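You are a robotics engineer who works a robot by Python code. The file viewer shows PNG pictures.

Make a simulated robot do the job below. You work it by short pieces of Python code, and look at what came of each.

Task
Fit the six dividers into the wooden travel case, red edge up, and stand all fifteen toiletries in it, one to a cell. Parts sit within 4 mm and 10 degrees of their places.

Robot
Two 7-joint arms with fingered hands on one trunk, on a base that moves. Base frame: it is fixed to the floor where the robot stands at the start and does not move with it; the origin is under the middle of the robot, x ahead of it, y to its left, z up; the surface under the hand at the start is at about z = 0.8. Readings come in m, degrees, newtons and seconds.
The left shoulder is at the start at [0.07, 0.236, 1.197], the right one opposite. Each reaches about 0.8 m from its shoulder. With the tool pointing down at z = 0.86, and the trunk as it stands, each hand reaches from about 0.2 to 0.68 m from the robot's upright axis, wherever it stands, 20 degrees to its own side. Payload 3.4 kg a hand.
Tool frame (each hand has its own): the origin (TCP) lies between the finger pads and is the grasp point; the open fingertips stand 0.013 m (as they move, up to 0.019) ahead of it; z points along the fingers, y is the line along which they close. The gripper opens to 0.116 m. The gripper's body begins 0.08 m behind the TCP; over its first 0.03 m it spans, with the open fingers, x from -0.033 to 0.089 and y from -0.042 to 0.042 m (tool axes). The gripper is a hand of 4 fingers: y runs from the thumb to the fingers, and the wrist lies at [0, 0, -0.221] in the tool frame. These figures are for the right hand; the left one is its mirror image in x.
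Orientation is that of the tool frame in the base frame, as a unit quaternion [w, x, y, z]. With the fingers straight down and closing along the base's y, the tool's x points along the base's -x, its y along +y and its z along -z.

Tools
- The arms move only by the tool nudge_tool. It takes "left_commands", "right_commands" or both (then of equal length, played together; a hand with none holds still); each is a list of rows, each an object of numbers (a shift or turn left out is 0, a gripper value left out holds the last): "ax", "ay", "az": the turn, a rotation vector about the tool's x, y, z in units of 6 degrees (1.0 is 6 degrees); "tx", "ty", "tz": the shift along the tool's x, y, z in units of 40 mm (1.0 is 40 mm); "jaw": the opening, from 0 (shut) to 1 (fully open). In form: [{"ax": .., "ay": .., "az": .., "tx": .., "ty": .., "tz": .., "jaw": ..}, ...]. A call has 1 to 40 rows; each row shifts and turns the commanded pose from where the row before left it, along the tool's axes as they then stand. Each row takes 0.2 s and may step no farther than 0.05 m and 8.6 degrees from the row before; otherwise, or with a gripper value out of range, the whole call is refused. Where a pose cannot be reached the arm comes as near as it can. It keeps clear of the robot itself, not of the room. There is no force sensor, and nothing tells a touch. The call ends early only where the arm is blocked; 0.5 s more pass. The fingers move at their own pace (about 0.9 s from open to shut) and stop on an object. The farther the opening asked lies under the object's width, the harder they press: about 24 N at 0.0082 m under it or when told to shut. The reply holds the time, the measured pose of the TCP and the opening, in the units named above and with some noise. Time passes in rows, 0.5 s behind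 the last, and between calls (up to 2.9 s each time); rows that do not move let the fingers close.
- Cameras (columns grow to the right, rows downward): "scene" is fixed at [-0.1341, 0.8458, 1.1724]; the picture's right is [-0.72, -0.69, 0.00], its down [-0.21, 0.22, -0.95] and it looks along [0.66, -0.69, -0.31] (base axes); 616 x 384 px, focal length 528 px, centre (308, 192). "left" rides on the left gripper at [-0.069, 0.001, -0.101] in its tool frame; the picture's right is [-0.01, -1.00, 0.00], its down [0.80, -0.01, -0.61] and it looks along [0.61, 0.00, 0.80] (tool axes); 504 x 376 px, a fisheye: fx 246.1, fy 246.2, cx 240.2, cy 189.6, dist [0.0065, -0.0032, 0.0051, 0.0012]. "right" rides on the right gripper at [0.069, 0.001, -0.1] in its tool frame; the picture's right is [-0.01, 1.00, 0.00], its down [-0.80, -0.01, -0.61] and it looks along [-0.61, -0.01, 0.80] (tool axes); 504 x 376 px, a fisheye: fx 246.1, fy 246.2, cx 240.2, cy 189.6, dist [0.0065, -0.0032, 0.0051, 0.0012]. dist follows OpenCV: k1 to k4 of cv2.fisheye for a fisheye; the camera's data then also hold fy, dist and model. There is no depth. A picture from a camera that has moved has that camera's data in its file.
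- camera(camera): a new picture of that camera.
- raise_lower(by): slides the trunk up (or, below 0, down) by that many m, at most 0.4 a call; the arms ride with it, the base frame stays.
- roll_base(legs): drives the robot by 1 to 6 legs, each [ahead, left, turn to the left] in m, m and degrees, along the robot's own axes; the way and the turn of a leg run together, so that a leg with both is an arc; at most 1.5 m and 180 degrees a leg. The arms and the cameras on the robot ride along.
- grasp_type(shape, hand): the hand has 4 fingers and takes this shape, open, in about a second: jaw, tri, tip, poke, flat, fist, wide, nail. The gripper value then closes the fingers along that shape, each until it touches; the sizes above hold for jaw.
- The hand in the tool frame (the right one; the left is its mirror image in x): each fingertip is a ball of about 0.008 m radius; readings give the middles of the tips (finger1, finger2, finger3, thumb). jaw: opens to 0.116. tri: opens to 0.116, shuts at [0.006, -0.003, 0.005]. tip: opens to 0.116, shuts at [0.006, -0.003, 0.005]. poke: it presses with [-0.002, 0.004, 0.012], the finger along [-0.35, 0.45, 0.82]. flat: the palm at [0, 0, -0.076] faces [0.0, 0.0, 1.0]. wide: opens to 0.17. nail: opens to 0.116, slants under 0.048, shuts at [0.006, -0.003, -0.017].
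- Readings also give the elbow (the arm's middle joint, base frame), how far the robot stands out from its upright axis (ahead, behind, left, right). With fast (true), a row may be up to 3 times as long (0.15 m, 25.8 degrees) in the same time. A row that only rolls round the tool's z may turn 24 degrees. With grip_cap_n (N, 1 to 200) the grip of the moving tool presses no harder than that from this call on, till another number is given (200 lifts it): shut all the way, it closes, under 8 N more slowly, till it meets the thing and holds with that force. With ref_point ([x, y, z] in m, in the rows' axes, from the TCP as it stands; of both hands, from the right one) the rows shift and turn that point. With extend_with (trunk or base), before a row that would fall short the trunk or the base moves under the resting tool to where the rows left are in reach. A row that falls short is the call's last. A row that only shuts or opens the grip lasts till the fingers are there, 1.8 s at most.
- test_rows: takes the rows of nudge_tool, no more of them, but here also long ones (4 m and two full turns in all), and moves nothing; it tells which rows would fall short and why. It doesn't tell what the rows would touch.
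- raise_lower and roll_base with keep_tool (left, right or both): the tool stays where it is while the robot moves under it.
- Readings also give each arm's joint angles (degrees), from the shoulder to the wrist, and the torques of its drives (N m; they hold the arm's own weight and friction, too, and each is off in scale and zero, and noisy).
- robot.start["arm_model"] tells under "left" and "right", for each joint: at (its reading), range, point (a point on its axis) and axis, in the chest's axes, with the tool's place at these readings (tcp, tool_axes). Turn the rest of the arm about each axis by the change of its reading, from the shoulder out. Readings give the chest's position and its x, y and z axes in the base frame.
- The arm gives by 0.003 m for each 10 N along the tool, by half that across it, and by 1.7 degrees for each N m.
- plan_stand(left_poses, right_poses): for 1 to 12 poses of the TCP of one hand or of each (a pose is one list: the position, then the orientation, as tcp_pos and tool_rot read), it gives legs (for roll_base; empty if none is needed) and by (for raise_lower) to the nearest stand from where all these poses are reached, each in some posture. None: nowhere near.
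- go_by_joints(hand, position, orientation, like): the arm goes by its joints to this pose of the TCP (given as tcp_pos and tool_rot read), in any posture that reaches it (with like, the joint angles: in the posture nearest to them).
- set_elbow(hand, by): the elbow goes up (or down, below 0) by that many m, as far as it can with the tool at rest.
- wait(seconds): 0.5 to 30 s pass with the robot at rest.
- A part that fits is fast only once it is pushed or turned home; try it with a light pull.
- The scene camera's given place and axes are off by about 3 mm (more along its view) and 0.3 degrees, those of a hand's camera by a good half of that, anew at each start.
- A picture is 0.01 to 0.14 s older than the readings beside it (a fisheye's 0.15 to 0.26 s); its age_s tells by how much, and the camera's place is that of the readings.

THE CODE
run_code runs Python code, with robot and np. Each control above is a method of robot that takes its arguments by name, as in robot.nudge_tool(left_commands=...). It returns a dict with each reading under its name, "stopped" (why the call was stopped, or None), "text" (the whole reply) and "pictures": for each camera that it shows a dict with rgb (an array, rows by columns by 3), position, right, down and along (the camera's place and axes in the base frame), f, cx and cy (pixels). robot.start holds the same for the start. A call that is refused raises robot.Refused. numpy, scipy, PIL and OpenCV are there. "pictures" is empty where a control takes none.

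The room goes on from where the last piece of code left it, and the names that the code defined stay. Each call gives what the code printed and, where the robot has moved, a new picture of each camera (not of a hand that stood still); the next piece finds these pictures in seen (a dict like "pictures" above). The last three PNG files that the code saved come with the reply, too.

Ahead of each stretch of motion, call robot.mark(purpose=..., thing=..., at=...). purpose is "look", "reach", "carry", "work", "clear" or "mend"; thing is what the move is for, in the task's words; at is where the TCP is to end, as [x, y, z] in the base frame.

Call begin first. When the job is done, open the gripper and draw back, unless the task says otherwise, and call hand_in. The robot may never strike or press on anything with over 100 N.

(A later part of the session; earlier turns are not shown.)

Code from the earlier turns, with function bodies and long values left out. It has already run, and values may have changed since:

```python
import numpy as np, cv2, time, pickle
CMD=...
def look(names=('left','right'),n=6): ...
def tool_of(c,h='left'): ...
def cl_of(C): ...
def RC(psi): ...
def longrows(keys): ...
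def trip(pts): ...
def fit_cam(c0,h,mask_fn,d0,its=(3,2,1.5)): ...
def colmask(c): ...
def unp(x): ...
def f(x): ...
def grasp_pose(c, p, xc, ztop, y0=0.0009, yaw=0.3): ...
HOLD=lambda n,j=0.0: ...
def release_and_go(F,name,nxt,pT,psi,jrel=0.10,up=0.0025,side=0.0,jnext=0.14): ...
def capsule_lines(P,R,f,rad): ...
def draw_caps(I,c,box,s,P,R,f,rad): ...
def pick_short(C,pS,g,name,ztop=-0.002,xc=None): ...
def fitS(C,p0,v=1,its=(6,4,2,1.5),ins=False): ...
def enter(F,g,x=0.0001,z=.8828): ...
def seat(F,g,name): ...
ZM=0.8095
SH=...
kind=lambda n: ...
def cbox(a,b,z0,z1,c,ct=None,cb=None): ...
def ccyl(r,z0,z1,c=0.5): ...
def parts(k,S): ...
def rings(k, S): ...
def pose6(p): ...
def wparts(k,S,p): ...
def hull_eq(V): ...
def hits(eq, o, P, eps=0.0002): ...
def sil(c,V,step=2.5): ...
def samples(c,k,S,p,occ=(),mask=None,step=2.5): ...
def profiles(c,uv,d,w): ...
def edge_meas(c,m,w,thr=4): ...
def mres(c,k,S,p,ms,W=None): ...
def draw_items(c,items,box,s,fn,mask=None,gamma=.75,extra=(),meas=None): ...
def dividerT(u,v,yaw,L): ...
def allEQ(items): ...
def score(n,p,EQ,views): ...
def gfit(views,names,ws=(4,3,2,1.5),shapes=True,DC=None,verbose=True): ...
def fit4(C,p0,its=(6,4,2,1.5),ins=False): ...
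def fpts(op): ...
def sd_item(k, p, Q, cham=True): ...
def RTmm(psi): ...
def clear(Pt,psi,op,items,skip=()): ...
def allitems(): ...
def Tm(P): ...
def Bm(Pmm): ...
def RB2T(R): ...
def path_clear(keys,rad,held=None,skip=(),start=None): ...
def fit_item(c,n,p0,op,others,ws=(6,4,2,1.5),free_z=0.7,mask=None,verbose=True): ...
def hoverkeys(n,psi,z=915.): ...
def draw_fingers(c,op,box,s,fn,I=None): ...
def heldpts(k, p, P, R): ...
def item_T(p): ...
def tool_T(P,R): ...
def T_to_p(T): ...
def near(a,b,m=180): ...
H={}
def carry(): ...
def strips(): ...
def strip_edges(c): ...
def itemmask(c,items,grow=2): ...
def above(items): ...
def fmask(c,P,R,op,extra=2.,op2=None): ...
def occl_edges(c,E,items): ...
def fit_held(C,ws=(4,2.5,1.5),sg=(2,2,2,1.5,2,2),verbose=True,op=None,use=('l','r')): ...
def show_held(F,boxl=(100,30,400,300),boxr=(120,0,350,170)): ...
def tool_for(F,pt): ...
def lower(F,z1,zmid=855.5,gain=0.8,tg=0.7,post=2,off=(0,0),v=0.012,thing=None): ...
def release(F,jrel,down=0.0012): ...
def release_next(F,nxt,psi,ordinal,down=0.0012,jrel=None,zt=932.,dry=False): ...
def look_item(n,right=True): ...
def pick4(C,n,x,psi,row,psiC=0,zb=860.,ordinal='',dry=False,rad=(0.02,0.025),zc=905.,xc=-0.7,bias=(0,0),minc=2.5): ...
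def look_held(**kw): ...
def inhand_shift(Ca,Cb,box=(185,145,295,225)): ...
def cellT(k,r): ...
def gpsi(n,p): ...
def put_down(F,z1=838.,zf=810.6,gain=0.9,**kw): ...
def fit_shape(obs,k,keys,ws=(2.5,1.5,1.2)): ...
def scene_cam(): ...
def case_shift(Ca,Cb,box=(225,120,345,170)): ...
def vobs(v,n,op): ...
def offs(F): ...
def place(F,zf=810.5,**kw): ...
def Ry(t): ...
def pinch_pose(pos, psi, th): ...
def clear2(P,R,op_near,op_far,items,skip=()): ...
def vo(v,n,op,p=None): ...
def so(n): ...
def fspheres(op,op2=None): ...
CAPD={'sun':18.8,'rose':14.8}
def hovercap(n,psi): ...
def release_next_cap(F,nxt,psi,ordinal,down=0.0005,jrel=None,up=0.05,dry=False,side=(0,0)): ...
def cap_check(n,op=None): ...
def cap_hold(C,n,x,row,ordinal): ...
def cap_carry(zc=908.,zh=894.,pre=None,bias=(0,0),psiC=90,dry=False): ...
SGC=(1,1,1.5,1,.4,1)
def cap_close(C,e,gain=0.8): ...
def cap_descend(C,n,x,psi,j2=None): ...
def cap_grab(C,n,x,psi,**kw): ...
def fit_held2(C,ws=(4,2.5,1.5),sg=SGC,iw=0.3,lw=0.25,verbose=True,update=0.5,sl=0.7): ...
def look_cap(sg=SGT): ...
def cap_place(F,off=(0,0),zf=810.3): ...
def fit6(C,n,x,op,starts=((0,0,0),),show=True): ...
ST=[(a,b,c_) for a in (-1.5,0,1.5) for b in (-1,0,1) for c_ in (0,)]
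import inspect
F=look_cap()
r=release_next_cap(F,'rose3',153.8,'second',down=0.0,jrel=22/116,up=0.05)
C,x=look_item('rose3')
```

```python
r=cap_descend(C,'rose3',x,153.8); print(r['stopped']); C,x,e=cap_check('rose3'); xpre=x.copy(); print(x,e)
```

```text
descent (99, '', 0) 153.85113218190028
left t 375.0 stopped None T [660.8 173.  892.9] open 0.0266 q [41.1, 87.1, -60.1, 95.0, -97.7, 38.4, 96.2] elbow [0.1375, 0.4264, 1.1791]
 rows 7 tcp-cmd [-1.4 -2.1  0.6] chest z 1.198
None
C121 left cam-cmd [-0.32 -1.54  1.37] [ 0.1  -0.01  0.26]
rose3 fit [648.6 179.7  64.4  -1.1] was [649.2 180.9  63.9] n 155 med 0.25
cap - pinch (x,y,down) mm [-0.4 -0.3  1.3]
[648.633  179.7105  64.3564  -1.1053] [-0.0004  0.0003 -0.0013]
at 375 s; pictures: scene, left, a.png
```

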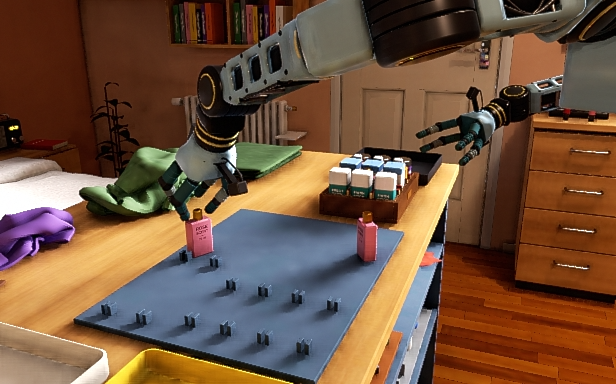

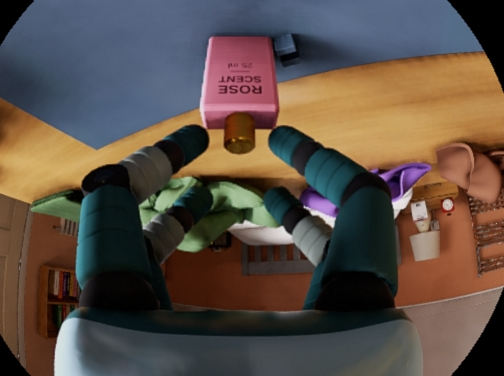

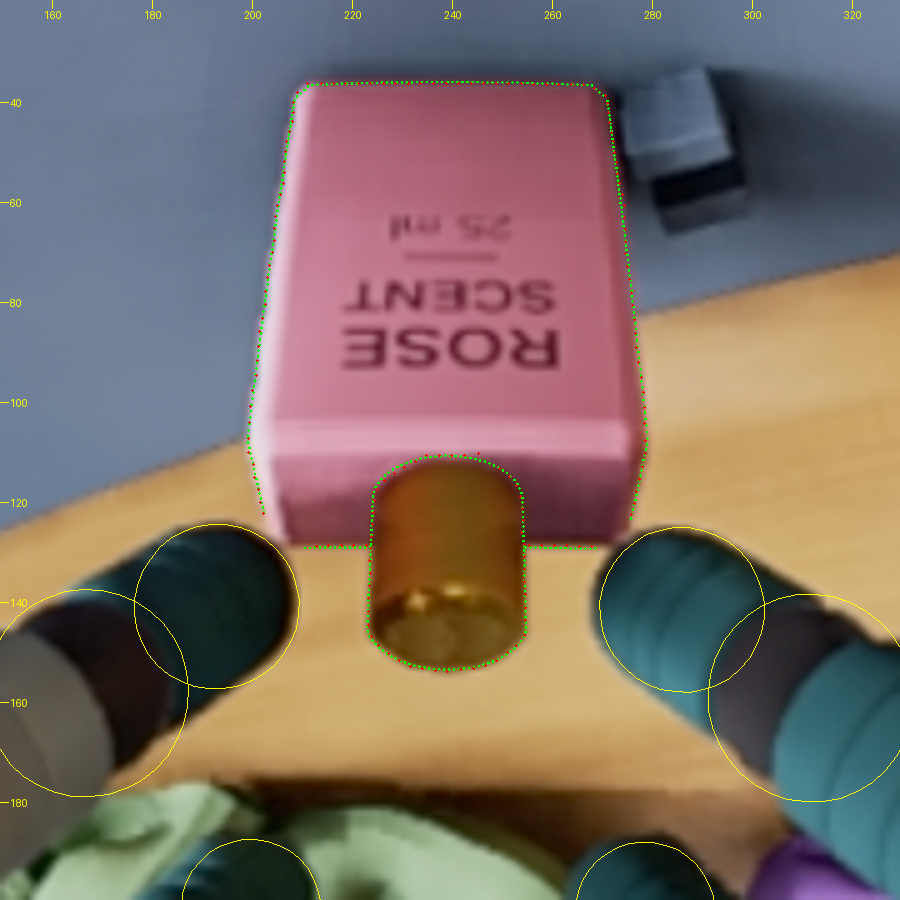

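```python
print(SH['rose'])
r=cap_close(C,e,gain=0.6); C,x,e=cap_check('rose3',op=(0,CAPD['rose']-4)); print(x,e)
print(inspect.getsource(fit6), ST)
x6=fit6(C,'rose3',[xpre[0],xpre[1],xpre[2],-1],(0,11),ST); print(x6)
```

```text
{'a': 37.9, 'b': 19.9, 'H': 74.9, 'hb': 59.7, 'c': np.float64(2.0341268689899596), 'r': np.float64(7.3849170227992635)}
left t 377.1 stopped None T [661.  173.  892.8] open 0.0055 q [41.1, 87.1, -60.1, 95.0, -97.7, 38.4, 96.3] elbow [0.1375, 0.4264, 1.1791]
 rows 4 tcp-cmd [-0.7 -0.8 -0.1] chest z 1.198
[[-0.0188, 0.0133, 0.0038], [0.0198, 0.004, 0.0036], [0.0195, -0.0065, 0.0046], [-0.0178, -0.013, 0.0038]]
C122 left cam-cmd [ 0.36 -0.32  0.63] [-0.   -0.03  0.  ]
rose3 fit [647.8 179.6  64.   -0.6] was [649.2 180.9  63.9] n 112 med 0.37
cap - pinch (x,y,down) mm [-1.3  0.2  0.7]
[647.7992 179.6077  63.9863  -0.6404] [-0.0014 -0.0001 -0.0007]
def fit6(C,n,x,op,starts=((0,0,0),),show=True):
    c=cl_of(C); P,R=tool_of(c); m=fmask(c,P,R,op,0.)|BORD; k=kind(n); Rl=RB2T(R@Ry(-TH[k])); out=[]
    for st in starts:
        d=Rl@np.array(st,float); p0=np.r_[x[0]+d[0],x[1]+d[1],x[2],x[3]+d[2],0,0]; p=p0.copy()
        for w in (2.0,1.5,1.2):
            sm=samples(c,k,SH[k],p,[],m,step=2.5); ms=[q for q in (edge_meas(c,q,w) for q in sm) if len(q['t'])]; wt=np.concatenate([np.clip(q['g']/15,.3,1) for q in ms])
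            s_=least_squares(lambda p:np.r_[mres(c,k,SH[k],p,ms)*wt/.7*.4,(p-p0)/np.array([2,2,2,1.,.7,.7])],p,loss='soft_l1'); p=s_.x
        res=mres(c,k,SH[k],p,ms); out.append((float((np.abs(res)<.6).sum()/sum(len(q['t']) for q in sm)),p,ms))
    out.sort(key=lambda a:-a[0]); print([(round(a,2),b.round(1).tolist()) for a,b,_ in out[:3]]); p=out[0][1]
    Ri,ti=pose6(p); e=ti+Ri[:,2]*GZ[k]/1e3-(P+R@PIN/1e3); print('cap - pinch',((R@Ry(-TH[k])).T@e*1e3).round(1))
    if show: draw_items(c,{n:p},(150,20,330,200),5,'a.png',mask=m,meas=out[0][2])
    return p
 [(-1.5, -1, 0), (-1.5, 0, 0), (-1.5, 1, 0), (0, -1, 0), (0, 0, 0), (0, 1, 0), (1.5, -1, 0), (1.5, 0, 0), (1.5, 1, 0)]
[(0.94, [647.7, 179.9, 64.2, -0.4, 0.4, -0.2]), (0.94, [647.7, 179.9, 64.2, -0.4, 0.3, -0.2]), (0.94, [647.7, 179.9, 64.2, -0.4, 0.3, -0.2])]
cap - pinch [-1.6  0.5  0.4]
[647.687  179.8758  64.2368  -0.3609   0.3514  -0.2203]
at 377 s; pictures: scene, left, a.png
```

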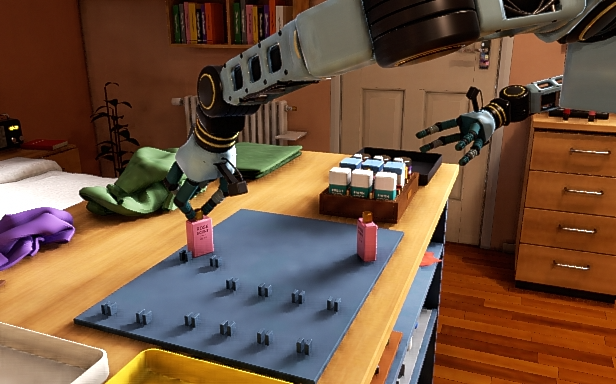

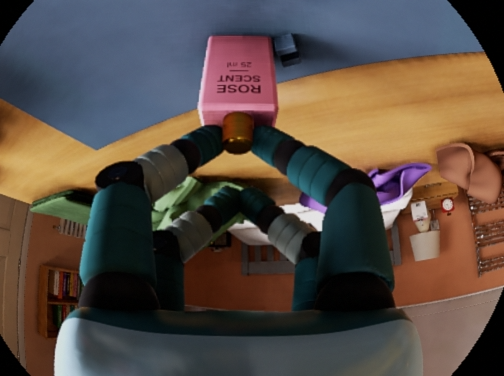

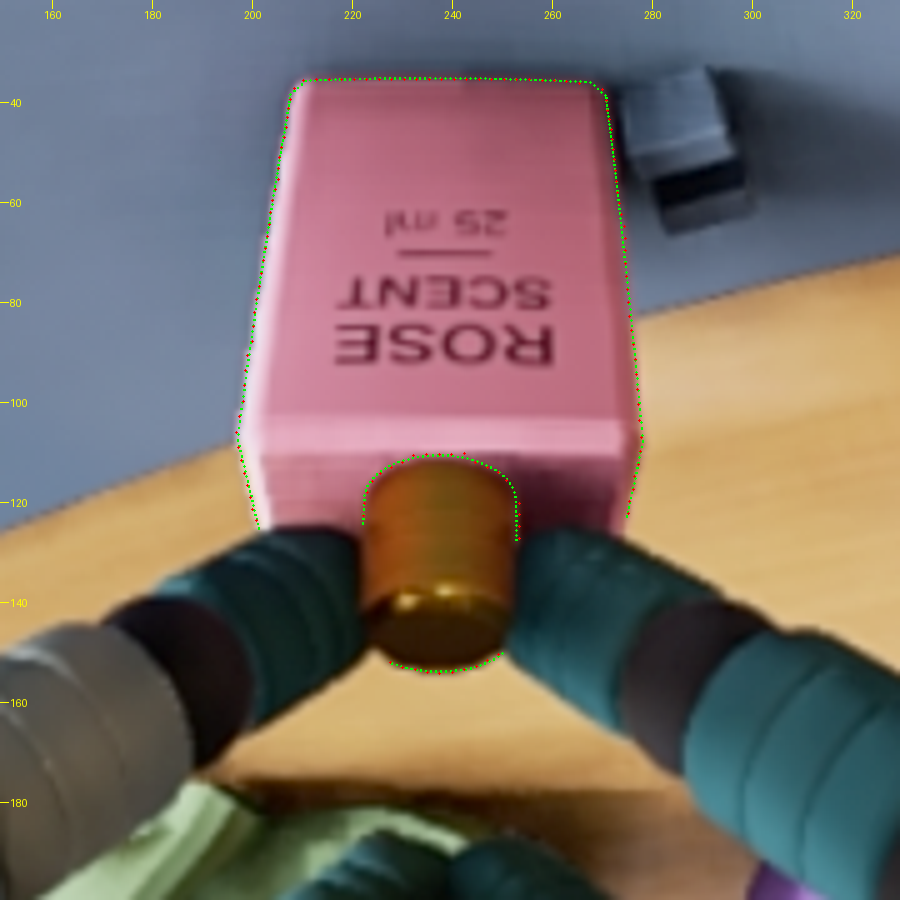

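```python
Gprev=F['G'].copy()
cap_hold(C,'rose3',x6,1,'second'); H['G0']=H['G']; print((H['G'][:3,3]*1e3).round(1),(Gprev[:3,3]*1e3).round(1))
r=cap_carry(zh=896,zc=910,bias=(1,0)); print(r and r['stopped'])
F=look_cap(sg=SGC); print((F['G'][:3,3]*1e3).round(1))
```

```text
[-59.2   0.7  62.2] [-59.1   0.2  61.8]
carry (np.float64(13.1), 'box1', array([ 512., -154.,  980.]))
left t 381.5 stopped None T [ 511.8 -152.1  979. ] open 0.0062 q [60.8, 55.7, -60.6, 108.9, -92.2, 68.4, 69.3] elbow [0.2603, 0.3653, 1.1255]
 rows 18 tcp-cmd [-0.5  1.7 -1.4] chest z 1.1971
None
C123 left cam-cmd [0.64 2.03 0.61] [-0.07  0.07  0.1 ]
C123 right cam-cmd [-0.22  1.07  0.42] [ 0.14 -0.3   0.15]
dl [ 0.1 -0.3  1.8 -0.9 -1.   0.8] dr [ 1.5  0.5 -0.9 -3.1 -0.3  0.6] slip [ 0.1  0.2  0.2  0.5 -1.  -0.1] n {'l': (33, 116, 203), 'r': (85, 14, 299)} max lm [0.4 0.5 0.2 0.1]
rose3 foot-cell u 2.8 v 1.0, foot z 895.9, yaw -0.0, tilt 0.3 -0.9 torq [14.34, 2.53, 4.47, 1.83] open 0.0062
[-59.7  -0.6  61.7]
at 382 s; pictures: scene, left, held.png
```

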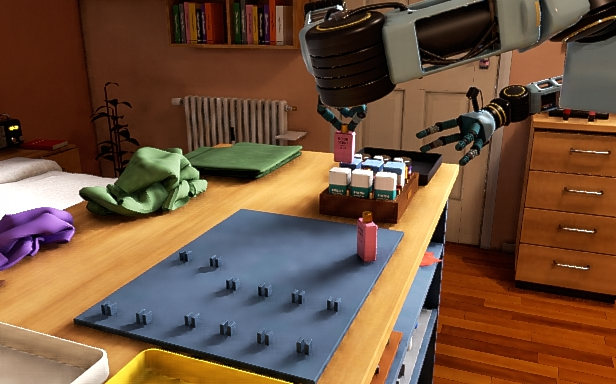

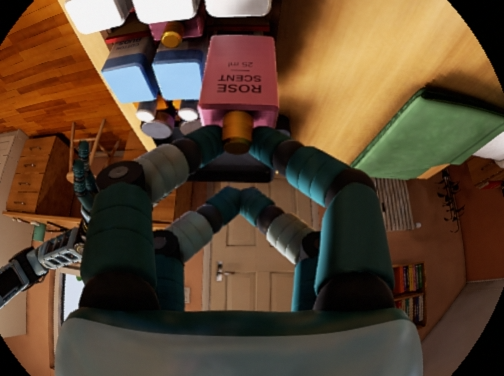

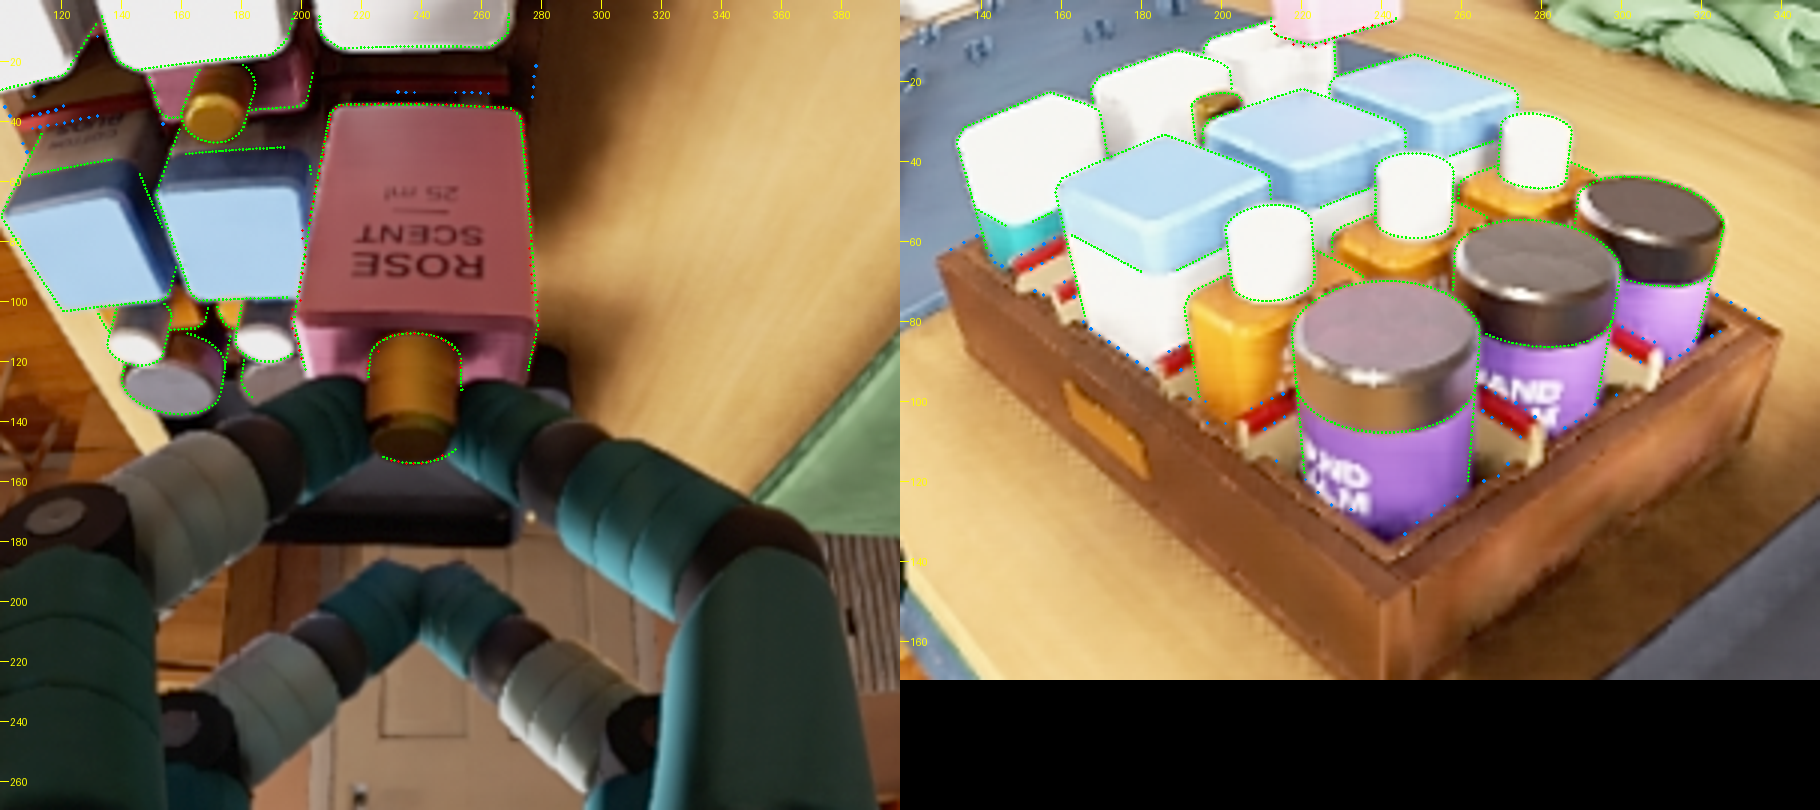

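```python
H['G0']=F['G']
r=lower(F,858.5,zmid=885.,gain=0.6,tg=0.5,post=2); print(r['stopped']); F=look_cap(); print(offs(F))
```

```text
left t 383.4 stopped None T [ 510.1 -152.9  943.8] open 0.0061 q [56.9, 55.3, -62.3, 107.5, -94.4, 64.3, 67.4] elbow [0.2578, 0.3655, 1.1098]
 rows 9 tcp-cmd [-1.9  0.8  1. ] chest z 1.1971
None
C124 left cam-cmd [-1.33  0.97 -0.39] [ 0.12  0.08 -0.12]
C124 right cam-cmd [-0.26  0.97  0.31] [ 0.14 -0.29  0.15]
dl [ 0.1  1.8  0.1 -1.  -0.1 -1.2] dr [ 1.5  0.5 -1.1 -2.8 -0.3  0.5] slip [-0.1  0.1  0.   0.  -0.  -0. ] n {'l': (34, 78, 219), 'r': (87, 12, 294)} max lm [0.2 0.2 0.3 0.2]
rose3 foot-cell u -0.3 v 0.9, foot z 860.0, yaw -0.1, tilt 0.3 -0.3 torq [14.33, 2.11, 4.35, 1.7] open 0.0061
0.9125779944189334
at 383 s; pictures: scene, left, held.png
```

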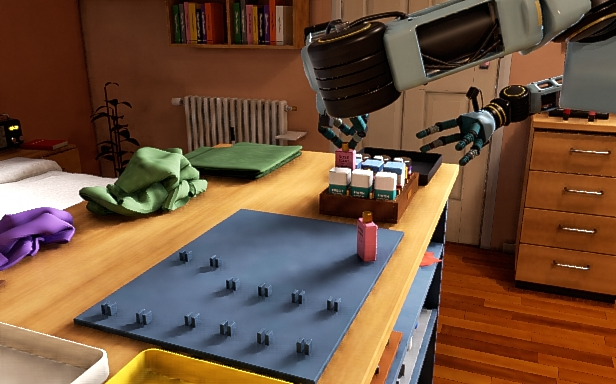

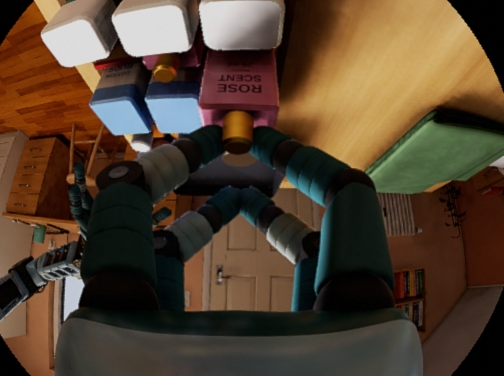

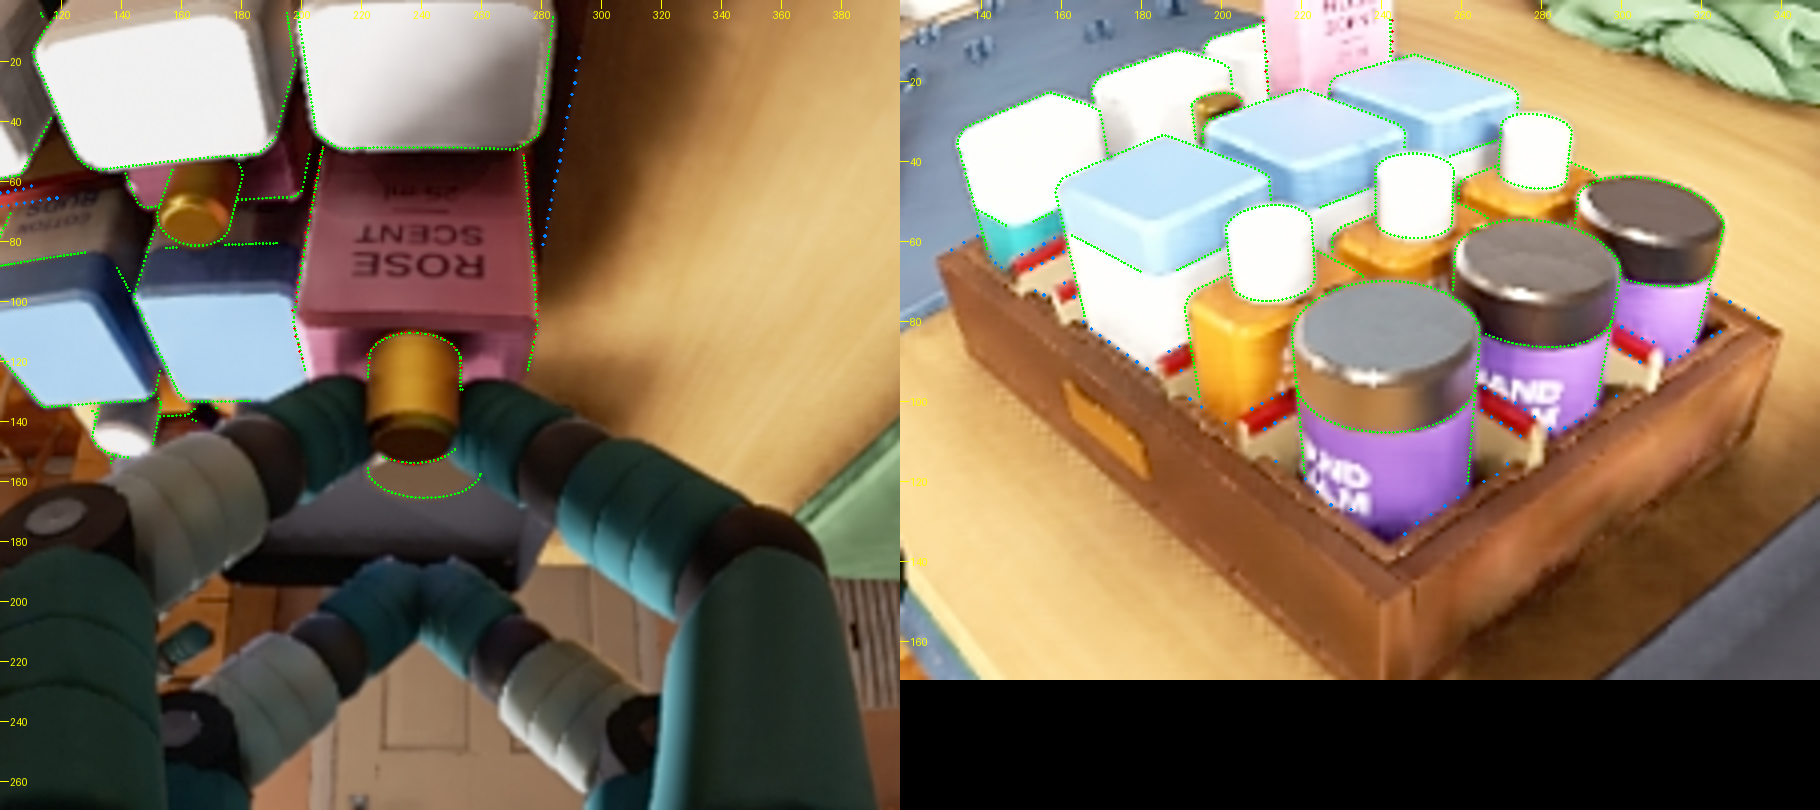

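```python
r=lower(F,839.,zmid=856.,gain=0.7,tg=0.3,post=2,v=0.007); print(r['stopped']); F=look_cap(); print(offs(F))
```

```text
left t 385.1 stopped None T [ 509.2 -152.9  922.7] open 0.0061 q [54.9, 54.7, -63.4, 106.2, -95.9, 62.0, 66.2] elbow [0.2567, 0.3658, 1.1053]
 rows 7 tcp-cmd [-1.9  1.1 -0.5] chest z 1.1971
None
C125 left cam-cmd [ 0.33  0.38 -0.27] [ 0.2  -0.25 -0.07]
C125 right cam-cmd [-0.25  0.98  0.42] [ 0.14 -0.3   0.15]
dl [-0.2 -0.9  1.6 -0.8  0.4 -2.5] dr [ 1.5  0.4 -0.9 -3.5 -0.3  0.8] slip [-0.1  0.2  0.1  0.   0.  -0. ] n {'l': (37, 53, 263), 'r': (84, 14, 297)} max lm [0.5 0.2 0.5 0.2]
rose3 foot-cell u 0.3 v -0.4, foot z 837.5, yaw -0.0, tilt 0.3 -0.3 torq [14.25, 2.88, 4.38, 1.98] open 0.0061
0.4757077924943102
at 385 s; pictures: scene, left, held.png
```

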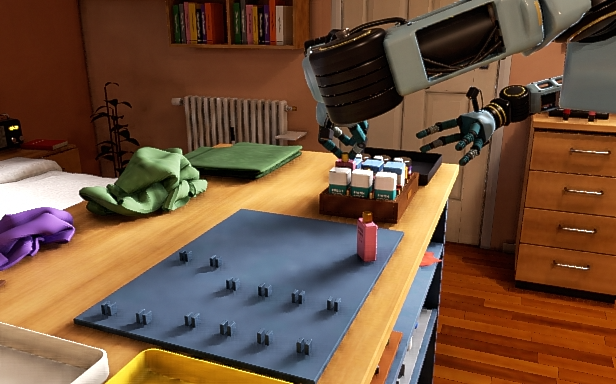

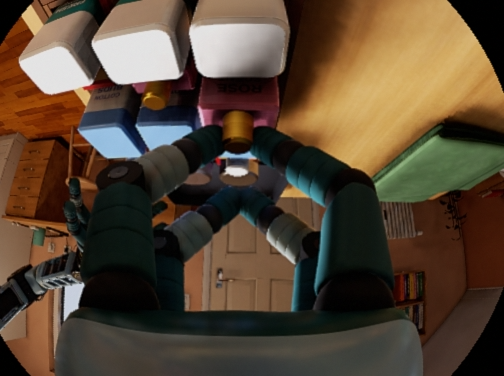

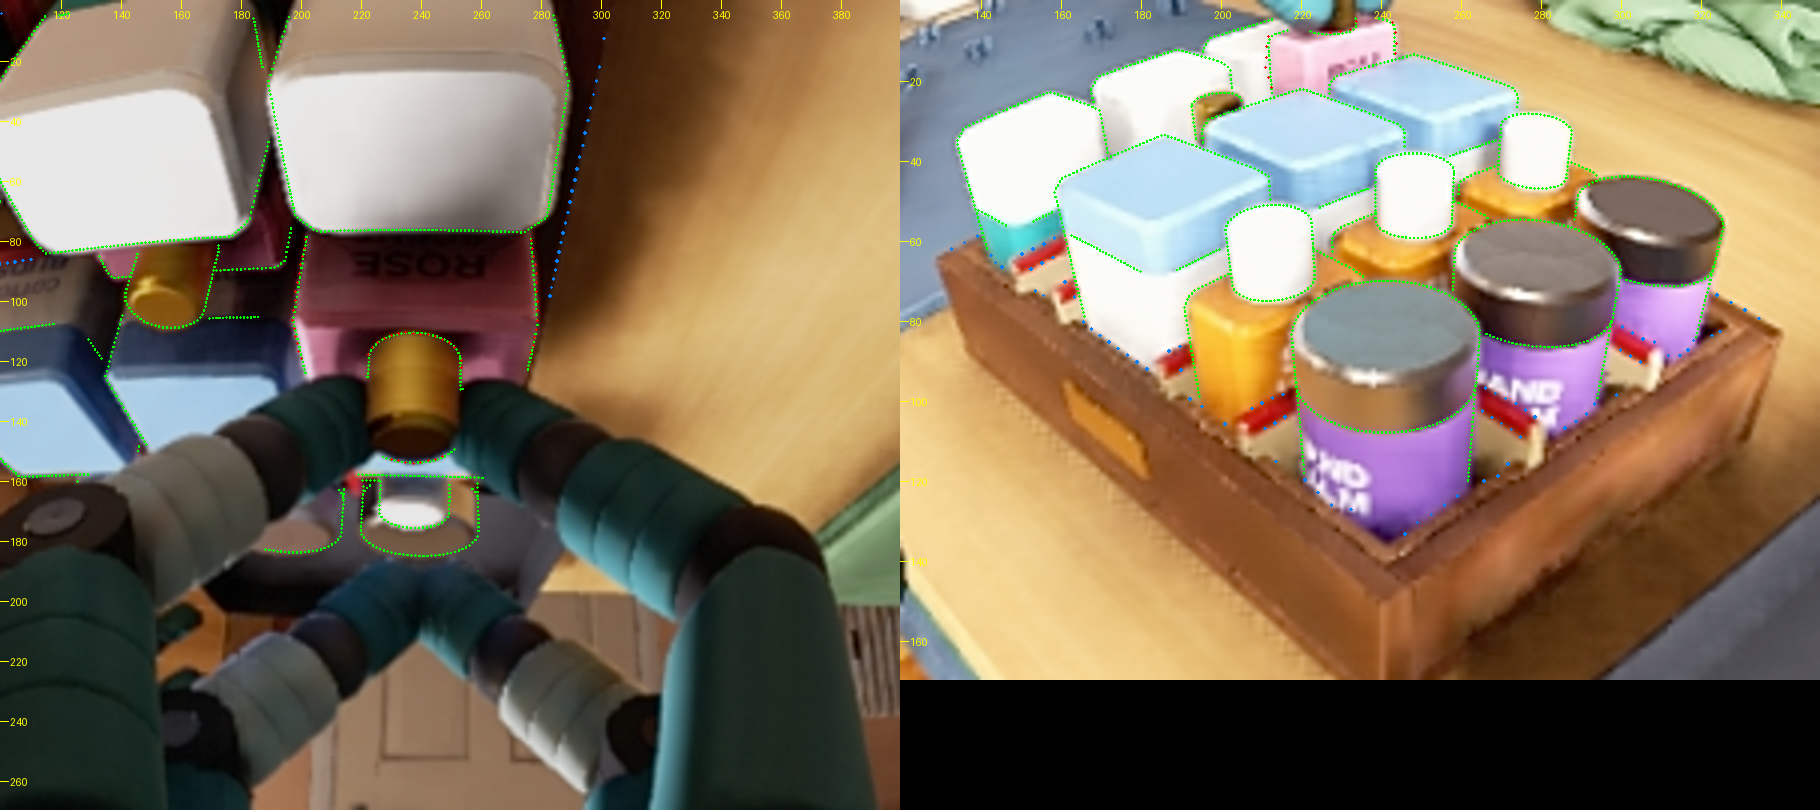

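```python
r=lower(F,810.3,zmid=830.,gain=0.3,tg=0.3,post=2); print(r['stopped']); F=look_cap(); print(offs(F))
for jr in (19,20,21):
    release_next_cap(F,'rose1',36.5,'third',down=0.0,jrel=jr/116,up=0.05,dry=True)
```

```text
left t 386.5 stopped None T [ 509.4 -154.   895.9] open 0.0061 q [52.5, 53.8, -64.6, 104.4, -97.6, 59.1, 64.6] elbow [0.2528, 0.3605, 1.0969]
 rows 7 tcp-cmd [-2.   0.6  1.4] chest z 1.1971
None
C126 left cam-cmd [-1.32  0.31  1.93] [ 0.   -0.13 -0.01]
C126 right cam-cmd [-0.26  0.96  0.41] [ 0.14 -0.29  0.15]
dl [ 1.7 -0.4 -1.1 -1.3  0.9 -2.4] dr [ 1.5  0.4 -1.  -3.4 -0.4  0.4] slip [ 0.  0.  0.  0. -0.  0.] n {'l': (29, 0, 268), 'r': (84, 2, 284)} max lm [0.4 1.8 0.7 0.3]
rose3 foot-cell u 0.8 v 0.9, foot z 812.3, yaw 0.1, tilt 0.1 -0.3 torq [14.06, 2.51, 4.21, 2.47] open 0.0061
1.1662458951240071
path (np.float64(5.6), 'deo2', array([ 512., -153.,  897.])) (np.float64(0.5), 'rose3', array([ 512., -153.,  897.]))
every row is in reach
left fingertips at the last pose, as now bent (base frame): [[0.322, 0.241, 0.902], [0.312, 0.209, 0.923], [0.32, 0.204, 0.923], [0.341, 0.228, 0.902]]
path (np.float64(5.6), 'deo2', array([ 512., -153.,  897.])) (np.float64(1.0), 'rose3', array([ 512., -153.,  897.]))
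every row is in reach
left fingertips at the last pose, as now bent (base frame): [[0.322, 0.241, 0.902], [0.312, 0.209, 0.923], [0.32, 0.204, 0.923], [0.341, 0.228, 0.902]]
path (np.float64(5.6), 'deo2', array([ 512., -153.,  897.])) (np.float64(1.5), 'rose3', array([ 512., -153.,  897.]))
every row is in reach
left fingertips at the last pose, as now bent (base frame): [[0.322, 0.241, 0.902], [0.312, 0.209, 0.923], [0.32, 0.204, 0.923], [0.341, 0.228, 0.902]]
at 387 s; pictures: scene, left, held.png
```

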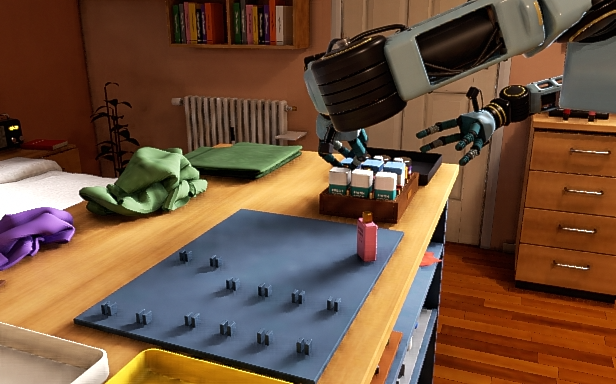

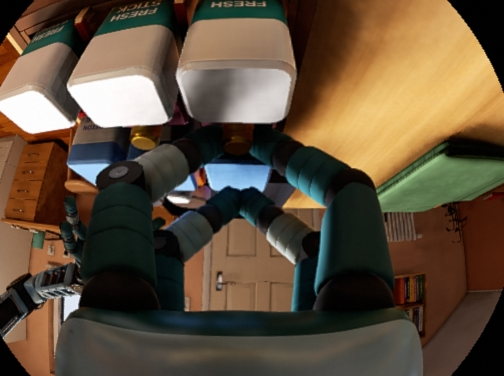

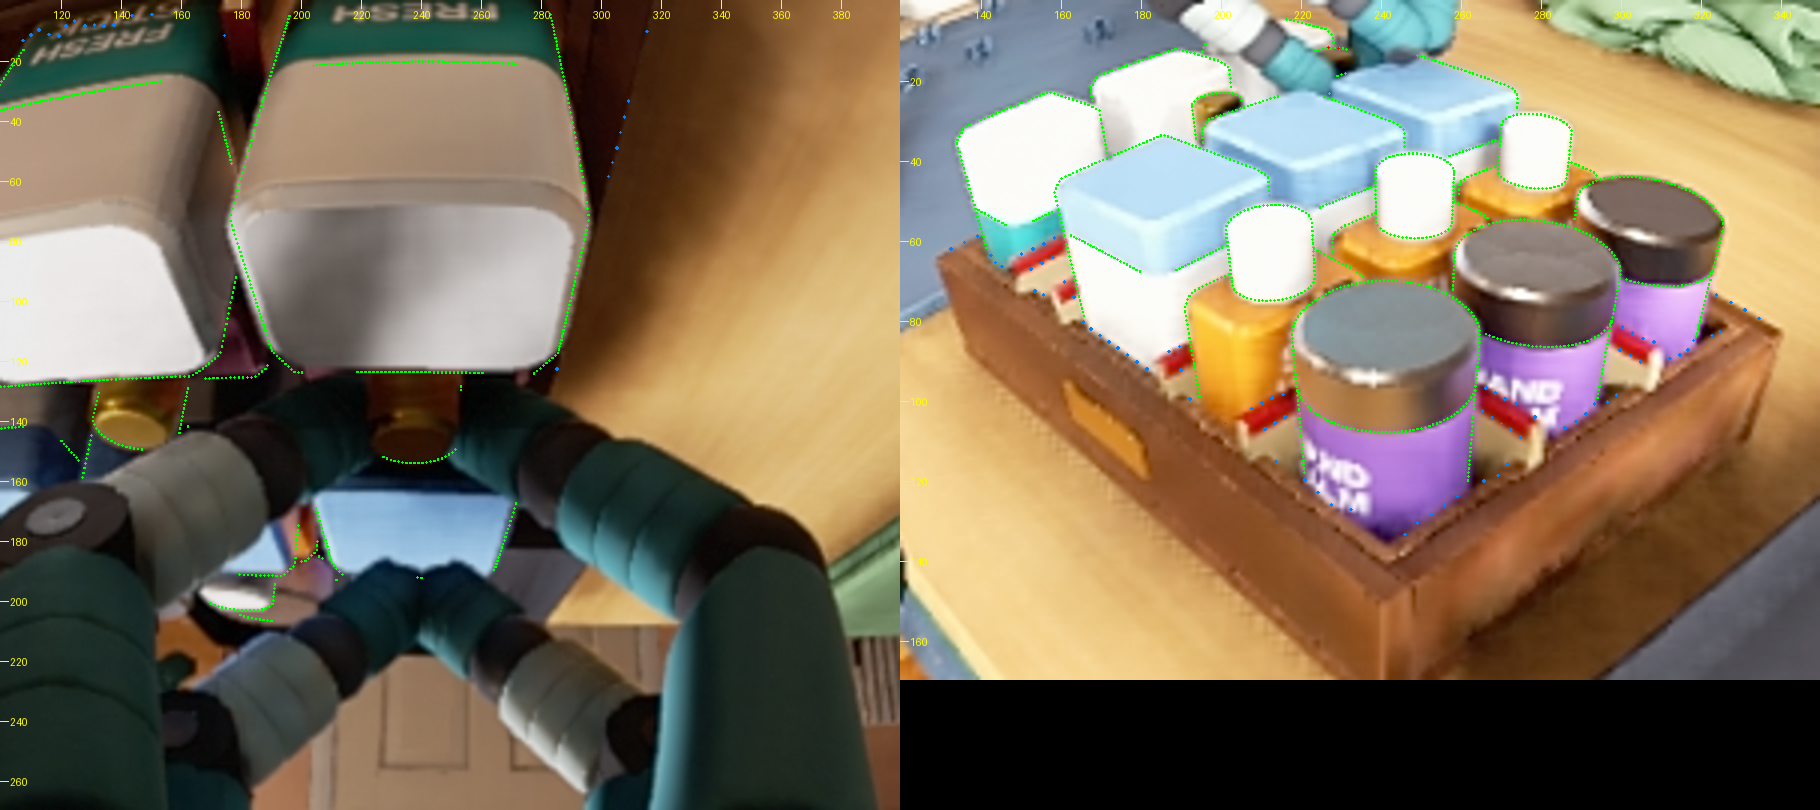

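```python
r=release_next_cap(F,'rose1',36.5,'third',down=0.002,jrel=21.5/116,up=0.05); print(r['stopped'])
C,x=look_item('rose1')
```

```text
path (np.float64(5.5), 'deo2', array([ 512., -153.,  897.])) (np.float64(1.8), 'rose3', array([ 512., -153.,  899.]))
left t 388.0 stopped None T [ 510.  -153.   893.3] open 0.0223 q [52.3, 53.7, -64.7, 104.1, -97.7, 58.9, 64.4] elbow [0.252, 0.3592, 1.093]
 rows 2 tcp-cmd [-1.9  0.2 -1.3] chest z 1.197
left t 391.2 stopped None T [385.3  85.7 915.8] open 0.028 q [40.3, 93.7, -59.7, 118.3, -63.1, 77.5, -14.2] elbow [0.1175, 0.4281, 1.2005]
 rows 15 tcp-cmd [-0.8  0.6 -1.9] chest z 1.1969
None
C127 left cam-cmd [-0.5   0.87 -0.22] [0.07 0.14 0.03]
C127 right cam-cmd [-0.    1.35  0.48] [ 0.11 -0.28  0.15]
rose1 fit [397.2  94.7 127.3  -2.9] was [397.2  94.  126.5] n 141 med 0.39
at 391 s; pictures: scene, left, item.png
```

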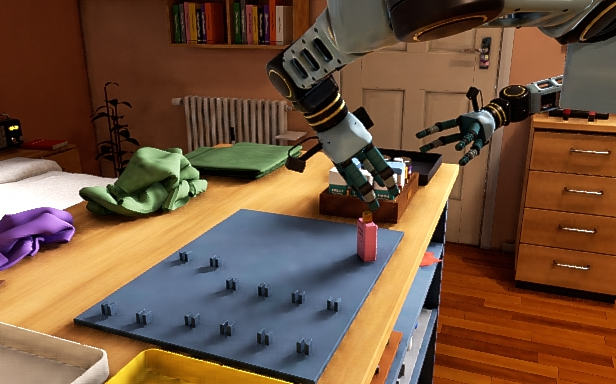

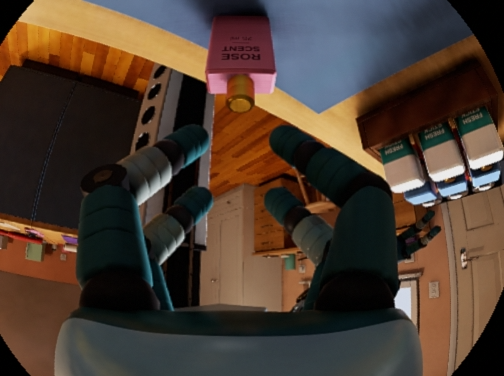

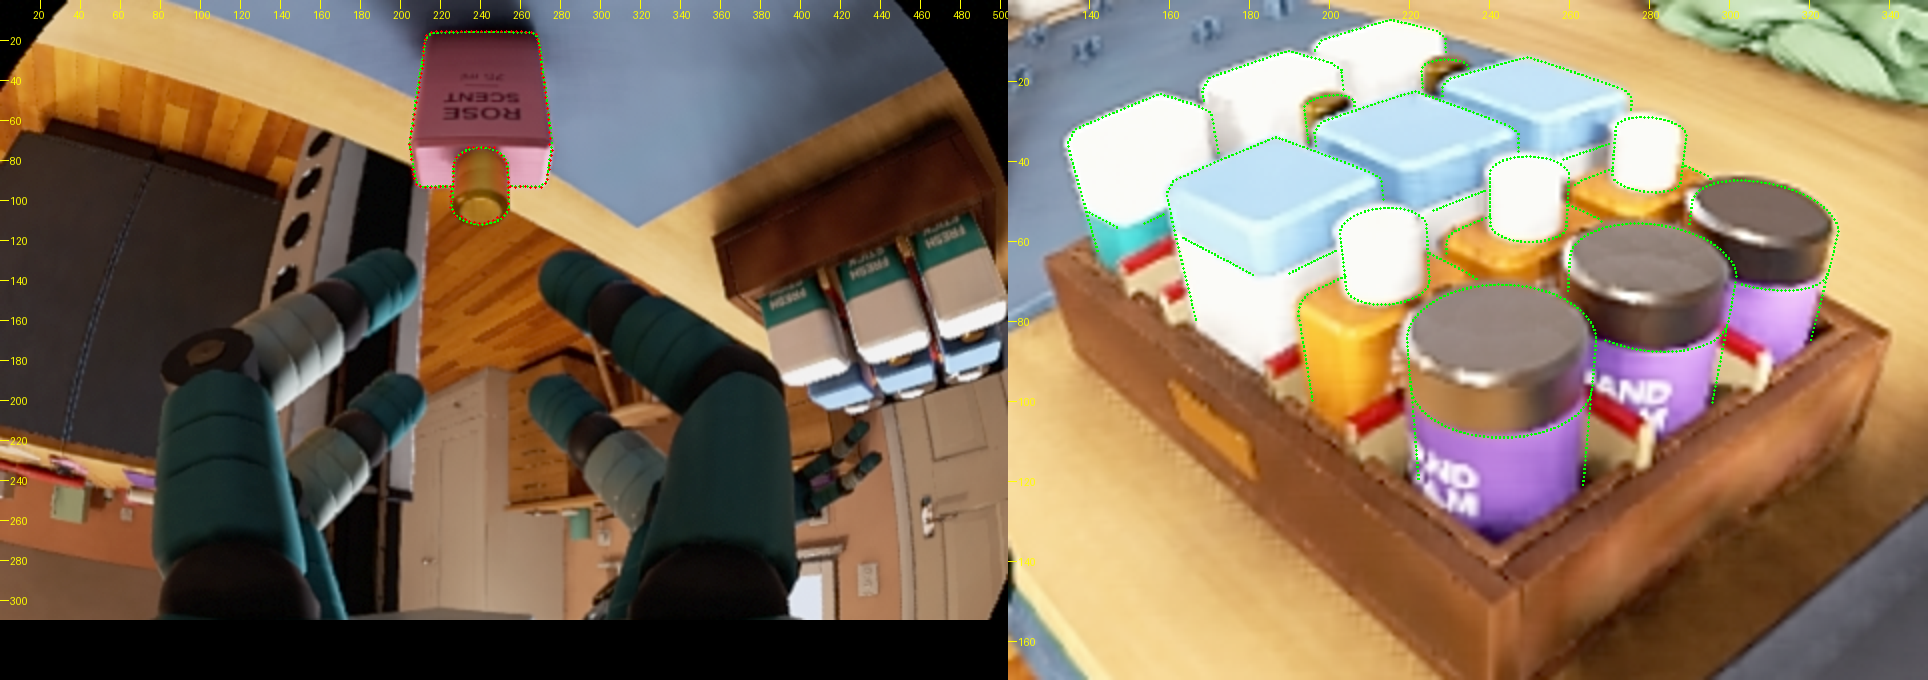

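```python
r=cap_descend(C,'rose1',x,36.5); print(r['stopped']); C,x,e=cap_check('rose1'); xpre=x.copy(); print(x,e)
```

```text
descent (99, '', 0) 37.34308022247944
left t 392.6 stopped None T [385.5  85.4 891.3] open 0.028 q [38.1, 91.9, -61.6, 116.6, -65.0, 74.0, -15.6] elbow [0.1232, 0.4268, 1.1918]
 rows 7 tcp-cmd [-0.8 -0.3 -1. ] chest z 1.1969
None
C128 left cam-cmd [-0.95 -0.87 -1.84] [-0.34  0.07 -0.36]
rose1 fit [396.6  94.1 126.   -1.1] was [397.2  94.7 127.3] n 101 med 0.27
cap - pinch (x,y,down) mm [-0.5  0.2 -2.1]
[396.5503  94.1022 125.9709  -1.0535] [0.0001 0.0005 0.0021]
at 393 s; pictures: scene, left, a.png
```

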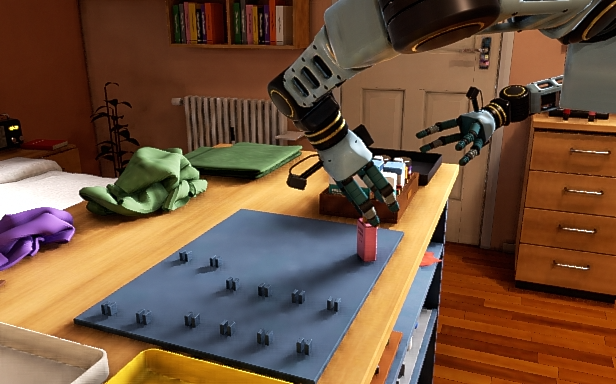

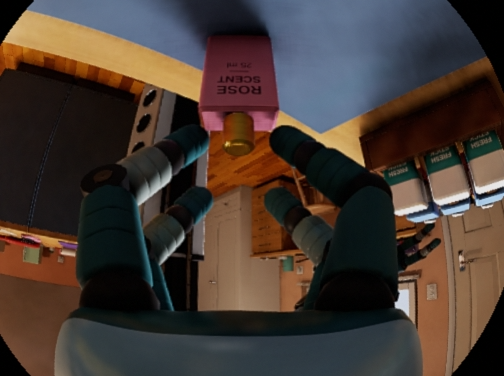

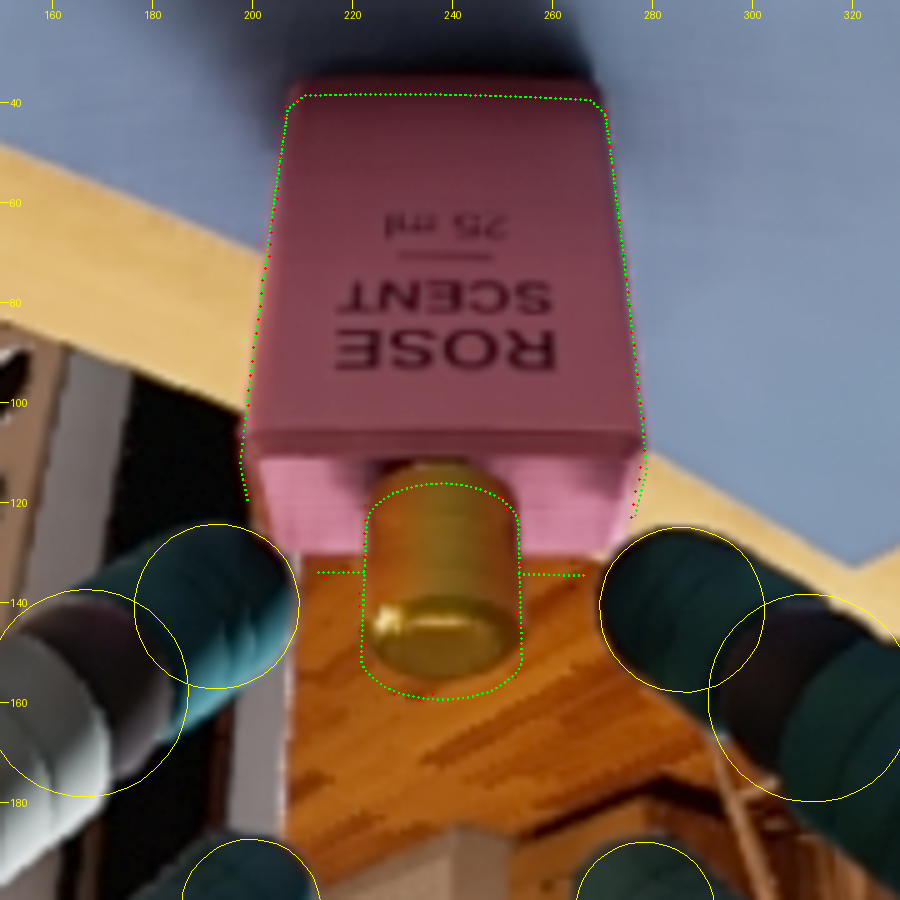

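```python
c=cl_of(C); P,R=tool_of(c); op=CMD['left'][2]*116
best=[]
for z0 in (-2.,-3.,-4.):
    p=fit6(C,'rose1',[xpre[0],xpre[1],127,z0],op,[(-1.5,0,0),(0,0,0),(1.5,0,0)],show=True); best.append(p)
x6=fit6(C,'rose1',[xpre[0],xpre[1],127,-3.],op,ST); print(x6)
```

```text
[(0.8, [397.5, 94.6, 127.0, -2.9, 0.1, -0.4]), (0.77, [396.8, 94.1, 126.8, -3.1, -0.2, 0.1]), (0.51, [396.5, 93.8, 127.1, -1.9, -0.2, -0.1])]
cap - pinch [-1.1  0.2 -0.2]
[(0.8, [397.4, 94.6, 126.9, -3.1, 0.2, -0.4]), (0.79, [397.3, 94.5, 126.9, -3.2, 0.1, -0.4]), (0.75, [396.7, 94.0, 127.0, -3.2, -0.2, 0.0])]
cap - pinch [-0.9  0.2 -0. ]
[(0.78, [397.3, 94.5, 127.0, -3.3, 0.2, -0.5]), (0.75, [397.2, 94.4, 126.9, -3.3, 0.2, -0.4]), (0.73, [396.7, 94.0, 127.0, -3.3, -0.1, -0.1])]
cap - pinch [-0.7  0.2  0.2]
[(0.81, [397.4, 94.6, 126.8, -3.0, 0.2, -0.4]), (0.8, [397.4, 94.5, 127.0, -3.1, 0.1, -0.4]), (0.8, [397.4, 94.6, 126.9, -3.1, 0.2, -0.4])]
cap - pinch [-0.9  0.2 -0.1]
[397.3772  94.5866 126.8136  -3.0265   0.153   -0.3922]
at 393 s; pictures: a.png
```

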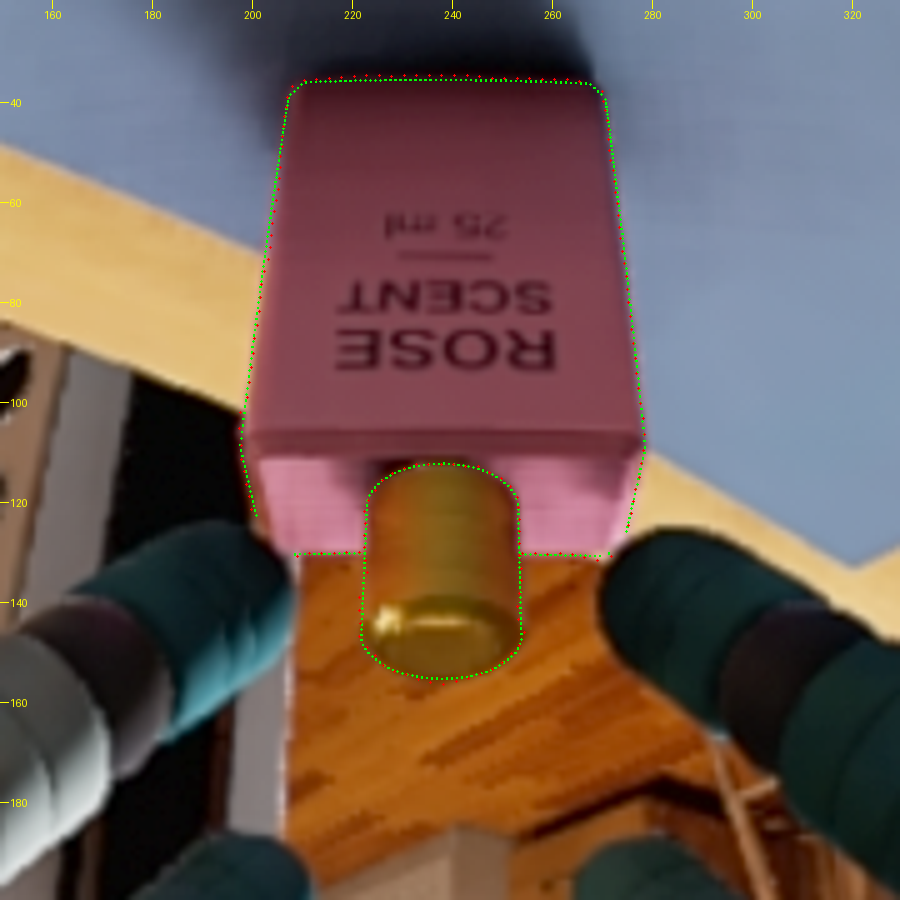

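```python
G_pre=np.linalg.inv(tool_T(P,R))@item_T(x6)
r=cap_close(C,np.zeros(3)); C=look(('left',)); c=cl_of(C); P,R=tool_of(c)
Tn=tool_T(P,R)@G_pre; t=Tm(Tn[:3,3]); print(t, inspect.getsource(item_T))
x6=fit6(C,'rose1',[t[0],t[1],127,t[2]-ZM*1e3],(0,11),ST); print(x6)
```

```text
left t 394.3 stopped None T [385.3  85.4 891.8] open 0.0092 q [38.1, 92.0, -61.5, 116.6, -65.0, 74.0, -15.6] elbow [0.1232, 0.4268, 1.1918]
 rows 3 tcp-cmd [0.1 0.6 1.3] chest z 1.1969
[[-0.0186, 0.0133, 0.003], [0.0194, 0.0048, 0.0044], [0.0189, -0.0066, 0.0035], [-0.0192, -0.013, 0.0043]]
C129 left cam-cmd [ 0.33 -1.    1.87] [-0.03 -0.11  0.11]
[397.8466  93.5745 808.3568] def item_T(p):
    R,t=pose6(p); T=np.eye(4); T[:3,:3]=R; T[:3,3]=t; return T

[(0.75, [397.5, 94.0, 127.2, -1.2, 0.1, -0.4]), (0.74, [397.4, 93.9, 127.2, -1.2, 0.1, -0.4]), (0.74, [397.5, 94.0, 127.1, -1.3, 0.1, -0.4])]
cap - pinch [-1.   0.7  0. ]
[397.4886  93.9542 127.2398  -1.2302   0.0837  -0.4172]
at 394 s; pictures: scene, left, a.png
```

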